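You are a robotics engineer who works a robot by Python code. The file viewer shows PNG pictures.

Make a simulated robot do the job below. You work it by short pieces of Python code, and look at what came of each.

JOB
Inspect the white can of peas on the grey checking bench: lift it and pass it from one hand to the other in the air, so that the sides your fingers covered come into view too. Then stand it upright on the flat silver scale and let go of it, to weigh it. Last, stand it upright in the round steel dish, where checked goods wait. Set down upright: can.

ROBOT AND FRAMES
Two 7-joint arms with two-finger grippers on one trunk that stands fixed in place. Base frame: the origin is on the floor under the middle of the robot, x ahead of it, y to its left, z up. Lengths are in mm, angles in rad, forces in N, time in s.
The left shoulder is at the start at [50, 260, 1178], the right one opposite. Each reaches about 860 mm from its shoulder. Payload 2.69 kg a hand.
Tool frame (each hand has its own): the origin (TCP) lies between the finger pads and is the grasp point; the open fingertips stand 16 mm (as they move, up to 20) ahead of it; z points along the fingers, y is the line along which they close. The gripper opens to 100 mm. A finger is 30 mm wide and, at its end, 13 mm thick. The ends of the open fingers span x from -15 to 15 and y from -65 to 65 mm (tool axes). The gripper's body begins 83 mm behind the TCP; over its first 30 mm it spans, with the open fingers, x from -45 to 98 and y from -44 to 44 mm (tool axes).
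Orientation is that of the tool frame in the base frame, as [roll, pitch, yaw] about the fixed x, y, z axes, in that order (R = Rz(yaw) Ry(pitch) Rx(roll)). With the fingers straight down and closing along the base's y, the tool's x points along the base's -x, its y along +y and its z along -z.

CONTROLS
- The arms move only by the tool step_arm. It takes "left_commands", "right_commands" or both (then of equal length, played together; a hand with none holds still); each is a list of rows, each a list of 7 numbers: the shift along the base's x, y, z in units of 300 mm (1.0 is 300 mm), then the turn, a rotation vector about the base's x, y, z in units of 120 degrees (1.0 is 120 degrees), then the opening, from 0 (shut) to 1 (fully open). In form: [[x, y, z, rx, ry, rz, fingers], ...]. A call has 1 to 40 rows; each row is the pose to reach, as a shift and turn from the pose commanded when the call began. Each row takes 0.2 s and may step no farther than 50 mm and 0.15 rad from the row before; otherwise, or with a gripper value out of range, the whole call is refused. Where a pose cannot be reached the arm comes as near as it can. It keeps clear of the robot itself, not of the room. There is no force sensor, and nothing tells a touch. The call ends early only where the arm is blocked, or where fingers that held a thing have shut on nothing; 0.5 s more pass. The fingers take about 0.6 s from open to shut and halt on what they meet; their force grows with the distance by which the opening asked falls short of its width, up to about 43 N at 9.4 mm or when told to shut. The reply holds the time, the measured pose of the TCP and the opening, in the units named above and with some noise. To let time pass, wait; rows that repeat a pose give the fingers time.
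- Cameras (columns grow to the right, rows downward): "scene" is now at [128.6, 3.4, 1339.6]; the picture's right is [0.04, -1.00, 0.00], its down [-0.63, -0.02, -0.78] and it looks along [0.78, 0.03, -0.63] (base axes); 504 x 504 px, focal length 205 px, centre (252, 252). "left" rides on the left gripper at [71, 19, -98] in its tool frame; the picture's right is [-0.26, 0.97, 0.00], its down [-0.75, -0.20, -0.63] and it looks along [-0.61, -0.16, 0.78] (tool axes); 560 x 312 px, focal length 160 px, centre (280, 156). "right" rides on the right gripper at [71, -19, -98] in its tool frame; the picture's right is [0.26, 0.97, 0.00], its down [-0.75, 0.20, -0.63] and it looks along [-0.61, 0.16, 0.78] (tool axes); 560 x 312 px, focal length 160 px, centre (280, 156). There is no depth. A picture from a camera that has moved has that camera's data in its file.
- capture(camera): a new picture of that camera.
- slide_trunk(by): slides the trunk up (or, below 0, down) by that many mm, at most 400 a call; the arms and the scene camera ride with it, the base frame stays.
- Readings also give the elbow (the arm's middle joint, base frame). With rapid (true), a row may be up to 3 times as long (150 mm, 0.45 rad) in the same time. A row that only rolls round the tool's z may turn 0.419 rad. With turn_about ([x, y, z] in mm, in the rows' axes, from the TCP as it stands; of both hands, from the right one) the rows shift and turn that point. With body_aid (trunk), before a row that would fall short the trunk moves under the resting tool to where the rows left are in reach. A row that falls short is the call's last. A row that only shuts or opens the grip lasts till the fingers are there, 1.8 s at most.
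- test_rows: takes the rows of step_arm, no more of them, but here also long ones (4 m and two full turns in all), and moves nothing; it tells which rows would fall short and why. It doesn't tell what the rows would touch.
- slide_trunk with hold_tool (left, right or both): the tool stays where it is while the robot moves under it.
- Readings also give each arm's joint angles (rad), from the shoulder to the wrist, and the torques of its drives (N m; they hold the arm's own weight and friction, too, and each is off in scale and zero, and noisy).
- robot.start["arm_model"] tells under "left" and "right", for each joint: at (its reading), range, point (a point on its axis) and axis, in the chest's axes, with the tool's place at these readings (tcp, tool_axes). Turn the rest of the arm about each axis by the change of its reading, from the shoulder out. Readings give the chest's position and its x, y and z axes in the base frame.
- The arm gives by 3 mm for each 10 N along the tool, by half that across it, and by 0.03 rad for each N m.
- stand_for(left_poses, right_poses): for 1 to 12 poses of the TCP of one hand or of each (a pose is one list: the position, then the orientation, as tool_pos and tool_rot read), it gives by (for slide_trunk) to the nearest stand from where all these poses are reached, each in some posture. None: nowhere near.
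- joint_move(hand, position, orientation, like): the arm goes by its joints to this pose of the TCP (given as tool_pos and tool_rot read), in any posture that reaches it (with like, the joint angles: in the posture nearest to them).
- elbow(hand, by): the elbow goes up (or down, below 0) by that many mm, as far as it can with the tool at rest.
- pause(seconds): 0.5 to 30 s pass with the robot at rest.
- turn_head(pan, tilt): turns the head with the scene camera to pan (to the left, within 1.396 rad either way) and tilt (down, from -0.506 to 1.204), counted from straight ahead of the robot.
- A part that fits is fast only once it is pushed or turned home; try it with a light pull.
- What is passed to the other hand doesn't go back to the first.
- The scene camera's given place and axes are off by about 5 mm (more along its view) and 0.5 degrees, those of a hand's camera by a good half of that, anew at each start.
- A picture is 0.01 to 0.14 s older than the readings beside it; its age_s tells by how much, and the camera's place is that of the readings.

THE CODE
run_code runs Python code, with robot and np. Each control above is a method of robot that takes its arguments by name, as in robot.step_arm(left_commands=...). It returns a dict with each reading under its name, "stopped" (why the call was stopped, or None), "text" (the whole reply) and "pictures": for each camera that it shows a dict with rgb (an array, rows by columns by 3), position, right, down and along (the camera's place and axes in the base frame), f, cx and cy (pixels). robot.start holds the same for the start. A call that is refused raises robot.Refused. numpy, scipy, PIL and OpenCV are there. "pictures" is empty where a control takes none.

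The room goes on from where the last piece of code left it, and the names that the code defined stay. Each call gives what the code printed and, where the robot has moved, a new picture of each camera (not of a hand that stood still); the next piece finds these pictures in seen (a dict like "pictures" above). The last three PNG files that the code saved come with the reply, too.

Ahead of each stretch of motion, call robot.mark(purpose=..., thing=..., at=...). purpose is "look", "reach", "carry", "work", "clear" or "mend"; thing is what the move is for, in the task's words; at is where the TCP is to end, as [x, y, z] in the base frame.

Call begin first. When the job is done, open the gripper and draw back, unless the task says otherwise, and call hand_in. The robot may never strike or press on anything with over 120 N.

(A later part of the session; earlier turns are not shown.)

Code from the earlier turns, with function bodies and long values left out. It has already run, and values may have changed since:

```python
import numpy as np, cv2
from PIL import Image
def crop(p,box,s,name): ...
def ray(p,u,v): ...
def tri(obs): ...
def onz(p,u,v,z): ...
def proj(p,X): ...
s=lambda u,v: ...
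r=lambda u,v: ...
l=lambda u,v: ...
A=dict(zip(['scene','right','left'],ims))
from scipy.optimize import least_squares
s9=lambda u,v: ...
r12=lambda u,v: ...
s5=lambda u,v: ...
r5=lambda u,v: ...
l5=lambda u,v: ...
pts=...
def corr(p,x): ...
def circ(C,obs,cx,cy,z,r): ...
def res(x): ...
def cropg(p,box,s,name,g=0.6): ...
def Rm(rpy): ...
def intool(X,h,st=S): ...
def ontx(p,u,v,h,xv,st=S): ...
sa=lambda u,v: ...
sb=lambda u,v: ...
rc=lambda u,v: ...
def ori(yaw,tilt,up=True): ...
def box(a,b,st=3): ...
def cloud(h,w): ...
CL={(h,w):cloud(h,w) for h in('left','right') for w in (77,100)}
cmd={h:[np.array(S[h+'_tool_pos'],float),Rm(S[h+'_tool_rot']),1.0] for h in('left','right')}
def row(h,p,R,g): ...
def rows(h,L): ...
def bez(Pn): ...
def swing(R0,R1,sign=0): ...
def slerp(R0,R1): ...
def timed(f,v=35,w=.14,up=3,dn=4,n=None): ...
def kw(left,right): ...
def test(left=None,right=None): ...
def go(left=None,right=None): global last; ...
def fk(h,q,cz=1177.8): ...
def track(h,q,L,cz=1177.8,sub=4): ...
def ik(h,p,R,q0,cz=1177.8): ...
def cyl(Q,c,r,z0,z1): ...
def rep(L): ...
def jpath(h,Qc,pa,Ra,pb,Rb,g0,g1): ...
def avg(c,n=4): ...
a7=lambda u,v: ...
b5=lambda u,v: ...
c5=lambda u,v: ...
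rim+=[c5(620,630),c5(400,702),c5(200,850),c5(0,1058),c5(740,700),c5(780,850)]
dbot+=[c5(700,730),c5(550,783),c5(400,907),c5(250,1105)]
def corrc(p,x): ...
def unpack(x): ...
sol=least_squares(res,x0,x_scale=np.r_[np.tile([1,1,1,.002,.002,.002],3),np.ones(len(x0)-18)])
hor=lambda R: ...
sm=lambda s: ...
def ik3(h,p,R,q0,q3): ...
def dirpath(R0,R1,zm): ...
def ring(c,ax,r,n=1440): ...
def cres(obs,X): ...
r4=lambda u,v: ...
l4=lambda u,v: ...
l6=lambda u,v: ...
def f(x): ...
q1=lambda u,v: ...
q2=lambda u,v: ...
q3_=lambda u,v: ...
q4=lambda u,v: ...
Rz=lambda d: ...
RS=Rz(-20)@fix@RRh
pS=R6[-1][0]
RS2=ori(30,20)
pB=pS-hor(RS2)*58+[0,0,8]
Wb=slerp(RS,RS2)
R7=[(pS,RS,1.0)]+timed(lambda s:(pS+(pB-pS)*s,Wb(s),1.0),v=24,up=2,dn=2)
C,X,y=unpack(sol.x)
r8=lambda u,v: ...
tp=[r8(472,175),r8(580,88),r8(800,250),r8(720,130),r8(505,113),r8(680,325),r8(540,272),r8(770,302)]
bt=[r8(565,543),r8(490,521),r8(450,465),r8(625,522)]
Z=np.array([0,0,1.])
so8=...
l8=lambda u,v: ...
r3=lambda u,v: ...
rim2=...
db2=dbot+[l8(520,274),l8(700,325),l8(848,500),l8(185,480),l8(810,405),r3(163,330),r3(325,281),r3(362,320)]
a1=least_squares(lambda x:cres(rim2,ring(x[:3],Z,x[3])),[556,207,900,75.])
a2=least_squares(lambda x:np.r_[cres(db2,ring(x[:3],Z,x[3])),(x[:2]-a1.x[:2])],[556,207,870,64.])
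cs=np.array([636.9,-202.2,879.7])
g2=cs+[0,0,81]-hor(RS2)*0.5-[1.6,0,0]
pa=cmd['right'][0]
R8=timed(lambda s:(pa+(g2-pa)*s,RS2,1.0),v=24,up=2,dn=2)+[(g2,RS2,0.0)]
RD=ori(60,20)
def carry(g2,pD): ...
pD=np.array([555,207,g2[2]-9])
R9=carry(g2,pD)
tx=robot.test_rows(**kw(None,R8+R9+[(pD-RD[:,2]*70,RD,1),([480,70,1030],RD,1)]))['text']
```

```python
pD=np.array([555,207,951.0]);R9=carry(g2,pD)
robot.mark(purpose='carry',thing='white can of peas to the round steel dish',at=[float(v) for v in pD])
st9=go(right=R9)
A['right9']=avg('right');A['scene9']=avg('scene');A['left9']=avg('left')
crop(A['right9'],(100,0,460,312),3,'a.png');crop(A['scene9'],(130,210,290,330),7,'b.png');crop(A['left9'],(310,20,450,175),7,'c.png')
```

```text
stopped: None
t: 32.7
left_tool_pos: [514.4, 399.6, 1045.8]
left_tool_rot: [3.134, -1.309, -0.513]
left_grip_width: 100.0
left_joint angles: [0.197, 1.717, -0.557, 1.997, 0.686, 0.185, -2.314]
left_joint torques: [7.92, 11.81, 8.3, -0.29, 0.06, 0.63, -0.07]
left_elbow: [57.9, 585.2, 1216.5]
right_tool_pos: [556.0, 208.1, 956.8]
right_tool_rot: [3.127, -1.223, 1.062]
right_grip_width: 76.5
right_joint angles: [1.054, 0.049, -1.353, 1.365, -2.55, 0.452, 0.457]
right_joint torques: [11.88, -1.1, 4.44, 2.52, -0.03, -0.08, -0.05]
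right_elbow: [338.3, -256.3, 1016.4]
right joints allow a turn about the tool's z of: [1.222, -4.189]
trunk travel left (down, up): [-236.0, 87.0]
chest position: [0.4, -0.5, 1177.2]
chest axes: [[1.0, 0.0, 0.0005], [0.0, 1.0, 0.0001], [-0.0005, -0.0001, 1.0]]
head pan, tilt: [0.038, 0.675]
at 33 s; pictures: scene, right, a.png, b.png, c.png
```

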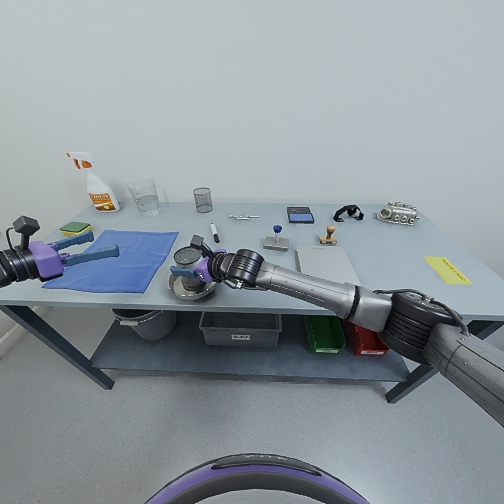

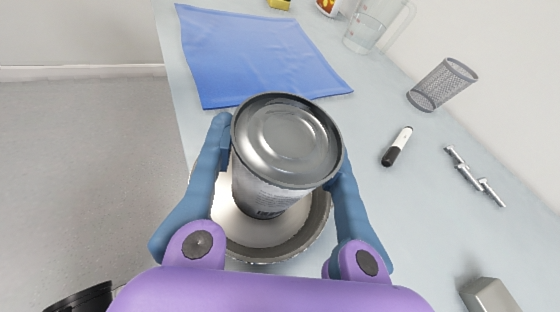

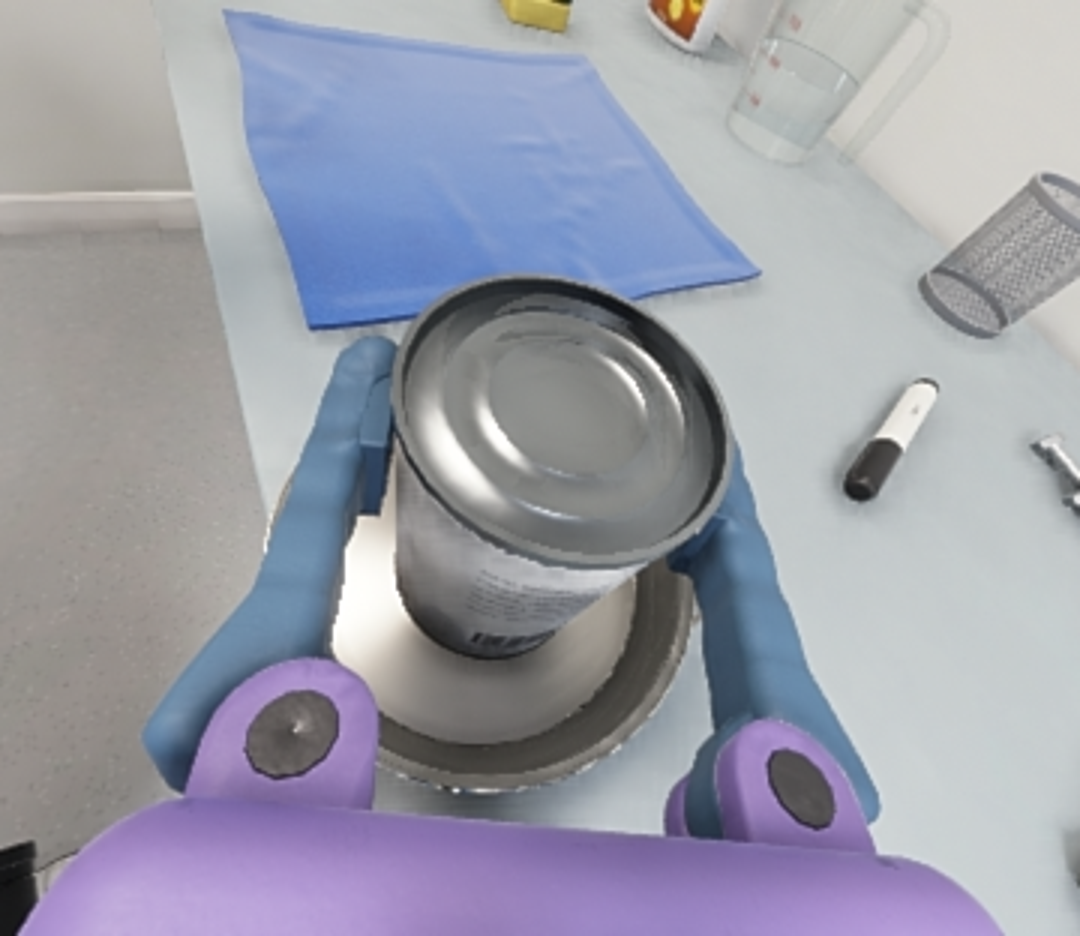

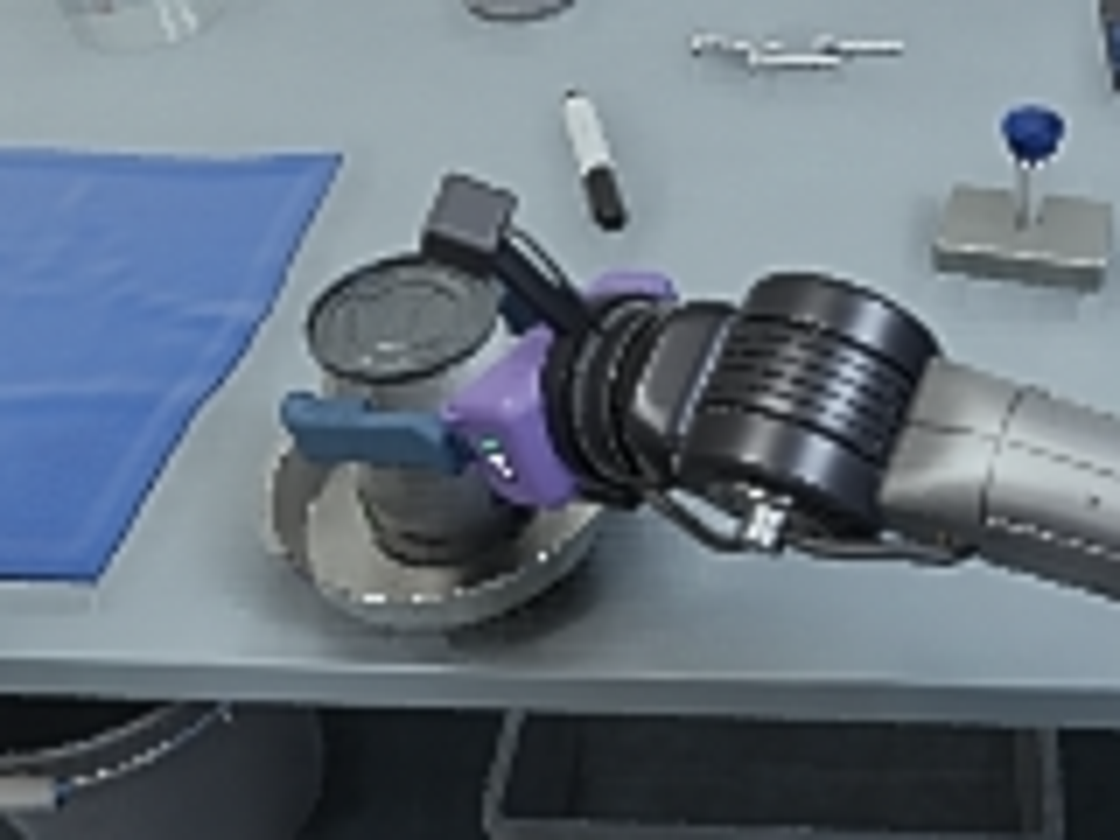

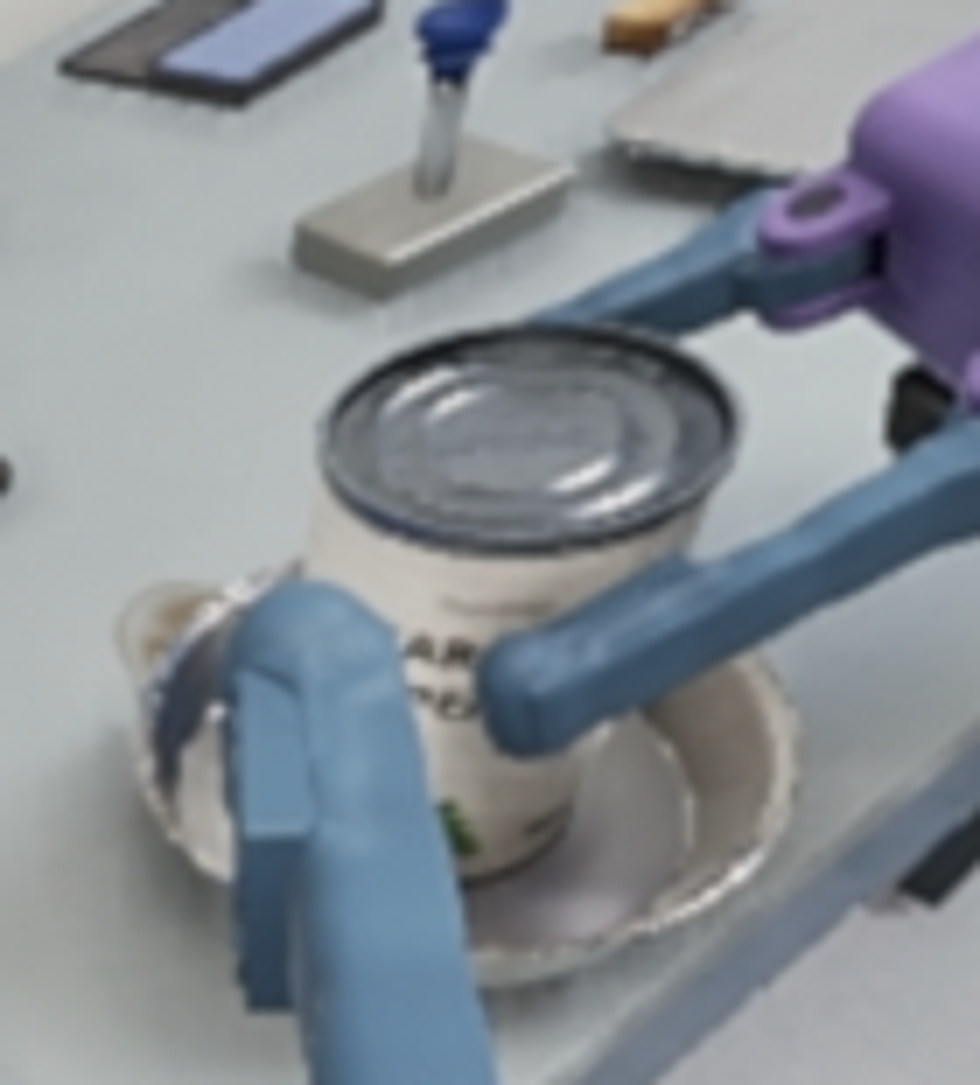

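```python
pE=np.array([485,60,1040.]);Be=bez([pD,pD-RD[:,2]*95,pE])
R10=[(pD,RD,1.0)]+timed(lambda s:(Be(s),RD,1.0),v=30,up=3,dn=3)
tx=robot.test_rows(**kw(None,R10))['text'];print(tx,[round(cyl(CL['right',100]@R.T+p,(556,208),37.5,872,985)) for p,R,_ in R10])
if tx.startswith('every'):
    robot.mark(purpose='clear',thing='white can of peas in the round steel dish',at=[float(v) for v in pE])
    st10=go(right=R10)
    A['right10']=avg('right');A['scene10']=avg('scene');A['left10']=avg('left')
    crop(A['right10'],(160,0,400,200),5,'a.png')
    Image.fromarray(np.vstack([A['scene']['rgb'][140:330],A['scene10']['rgb'][140:330]])).resize((1512,1140),Image.BICUBIC).save('b.png')
    crop(A['left10'],(300,0,560,175),5,'c.png')
```

```text
every row is in reach [7, 8, 12, 19, 31, 48, 69, 92, 111, 123, 127]
stopped: None
t: 35.7
left_tool_pos: [514.7, 399.6, 1045.8]
left_tool_rot: [3.134, -1.309, -0.513]
left_grip_width: 100.0
left_joint angles: [0.197, 1.719, -0.555, 1.998, 0.686, 0.185, -2.313]
left_joint torques: [7.36, 12.26, 8.4, -0.18, 0.01, 0.54, -0.04]
left_elbow: [57.9, 585.2, 1216.5]
right_tool_pos: [486.3, 59.3, 1040.4]
right_tool_rot: [3.127, -1.223, 1.062]
right_grip_width: 99.6
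right_joint angles: [1.079, 0.532, -1.244, 2.025, -2.456, 0.668, 0.541]
right_joint torques: [14.29, 1.53, 7.75, 2.76, -0.34, -1.15, -0.14]
right_elbow: [314.5, -409.0, 1044.5]
right joints allow a turn about the tool's z of: [2.967, -4.363]
trunk travel left (down, up): [-236.0, 87.0]
chest position: [-0.4, 1.2, 1177.7]
chest axes: [[1.0, 0.0, 0.0], [0.0, 1.0, 0.0], [0.0, 0.0, 1.0]]
head pan, tilt: [0.038, 0.675]
at 36 s; pictures: scene, right, a.png, b.png, c.png
```

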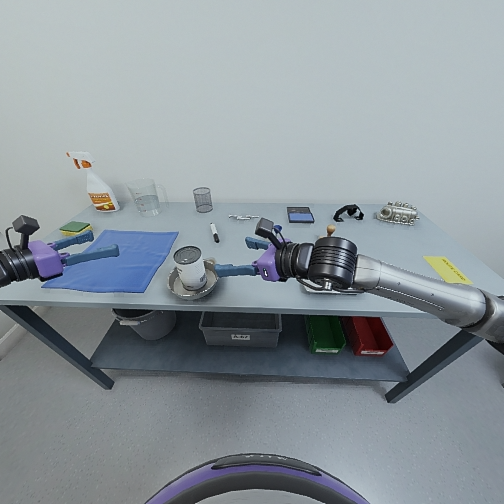

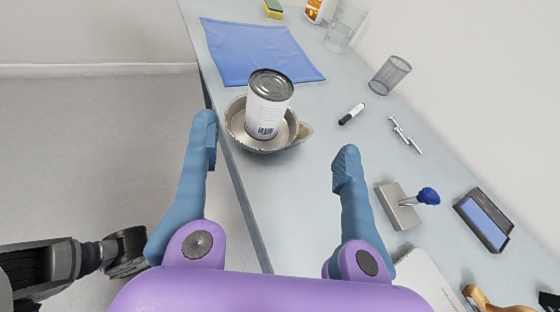

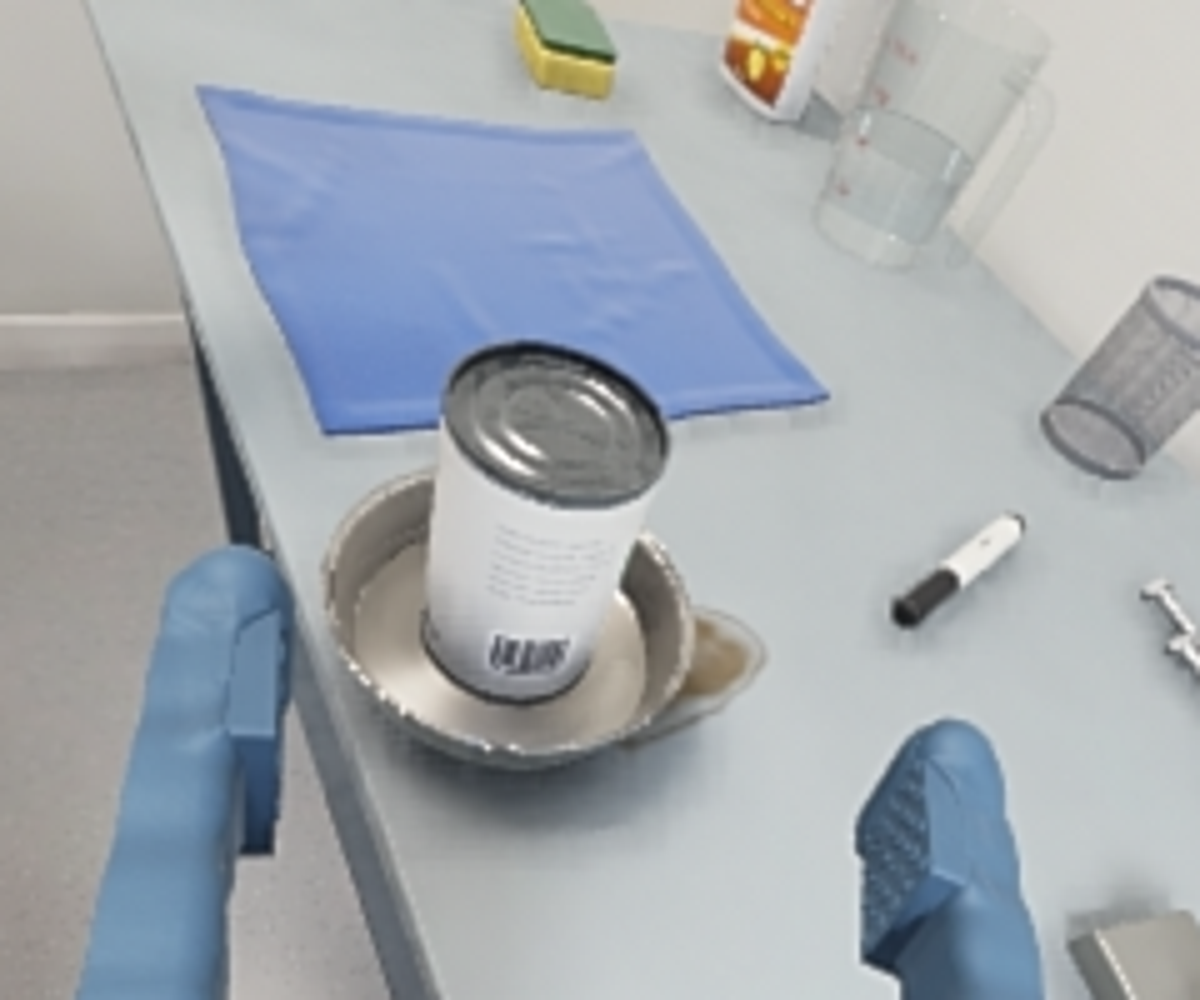

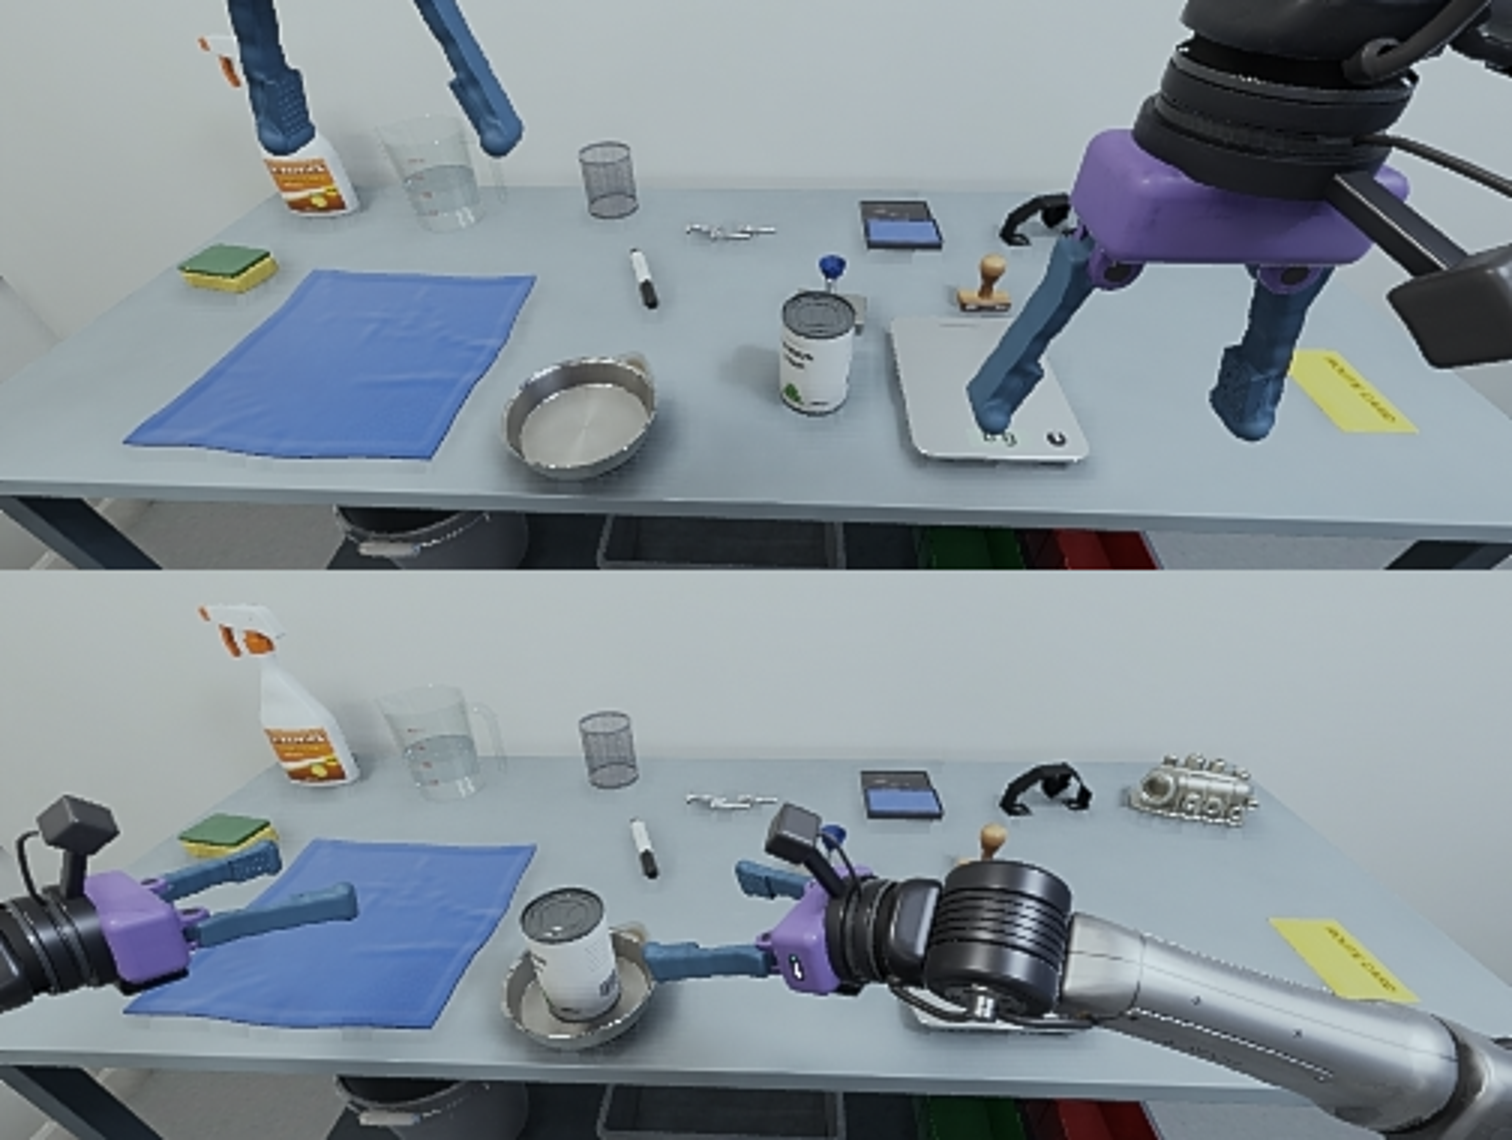

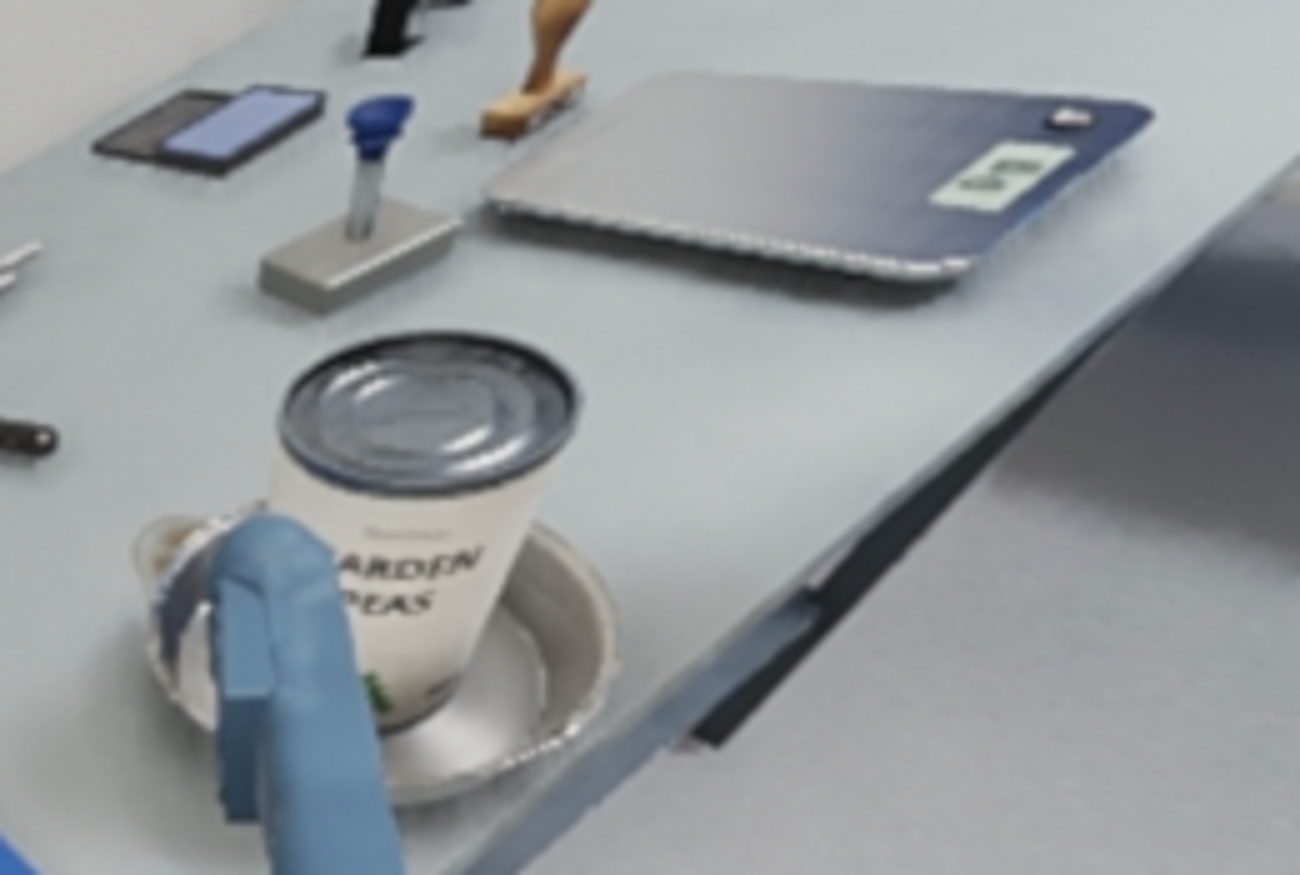

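Request:
hand_in()

```text
Handed in.
```

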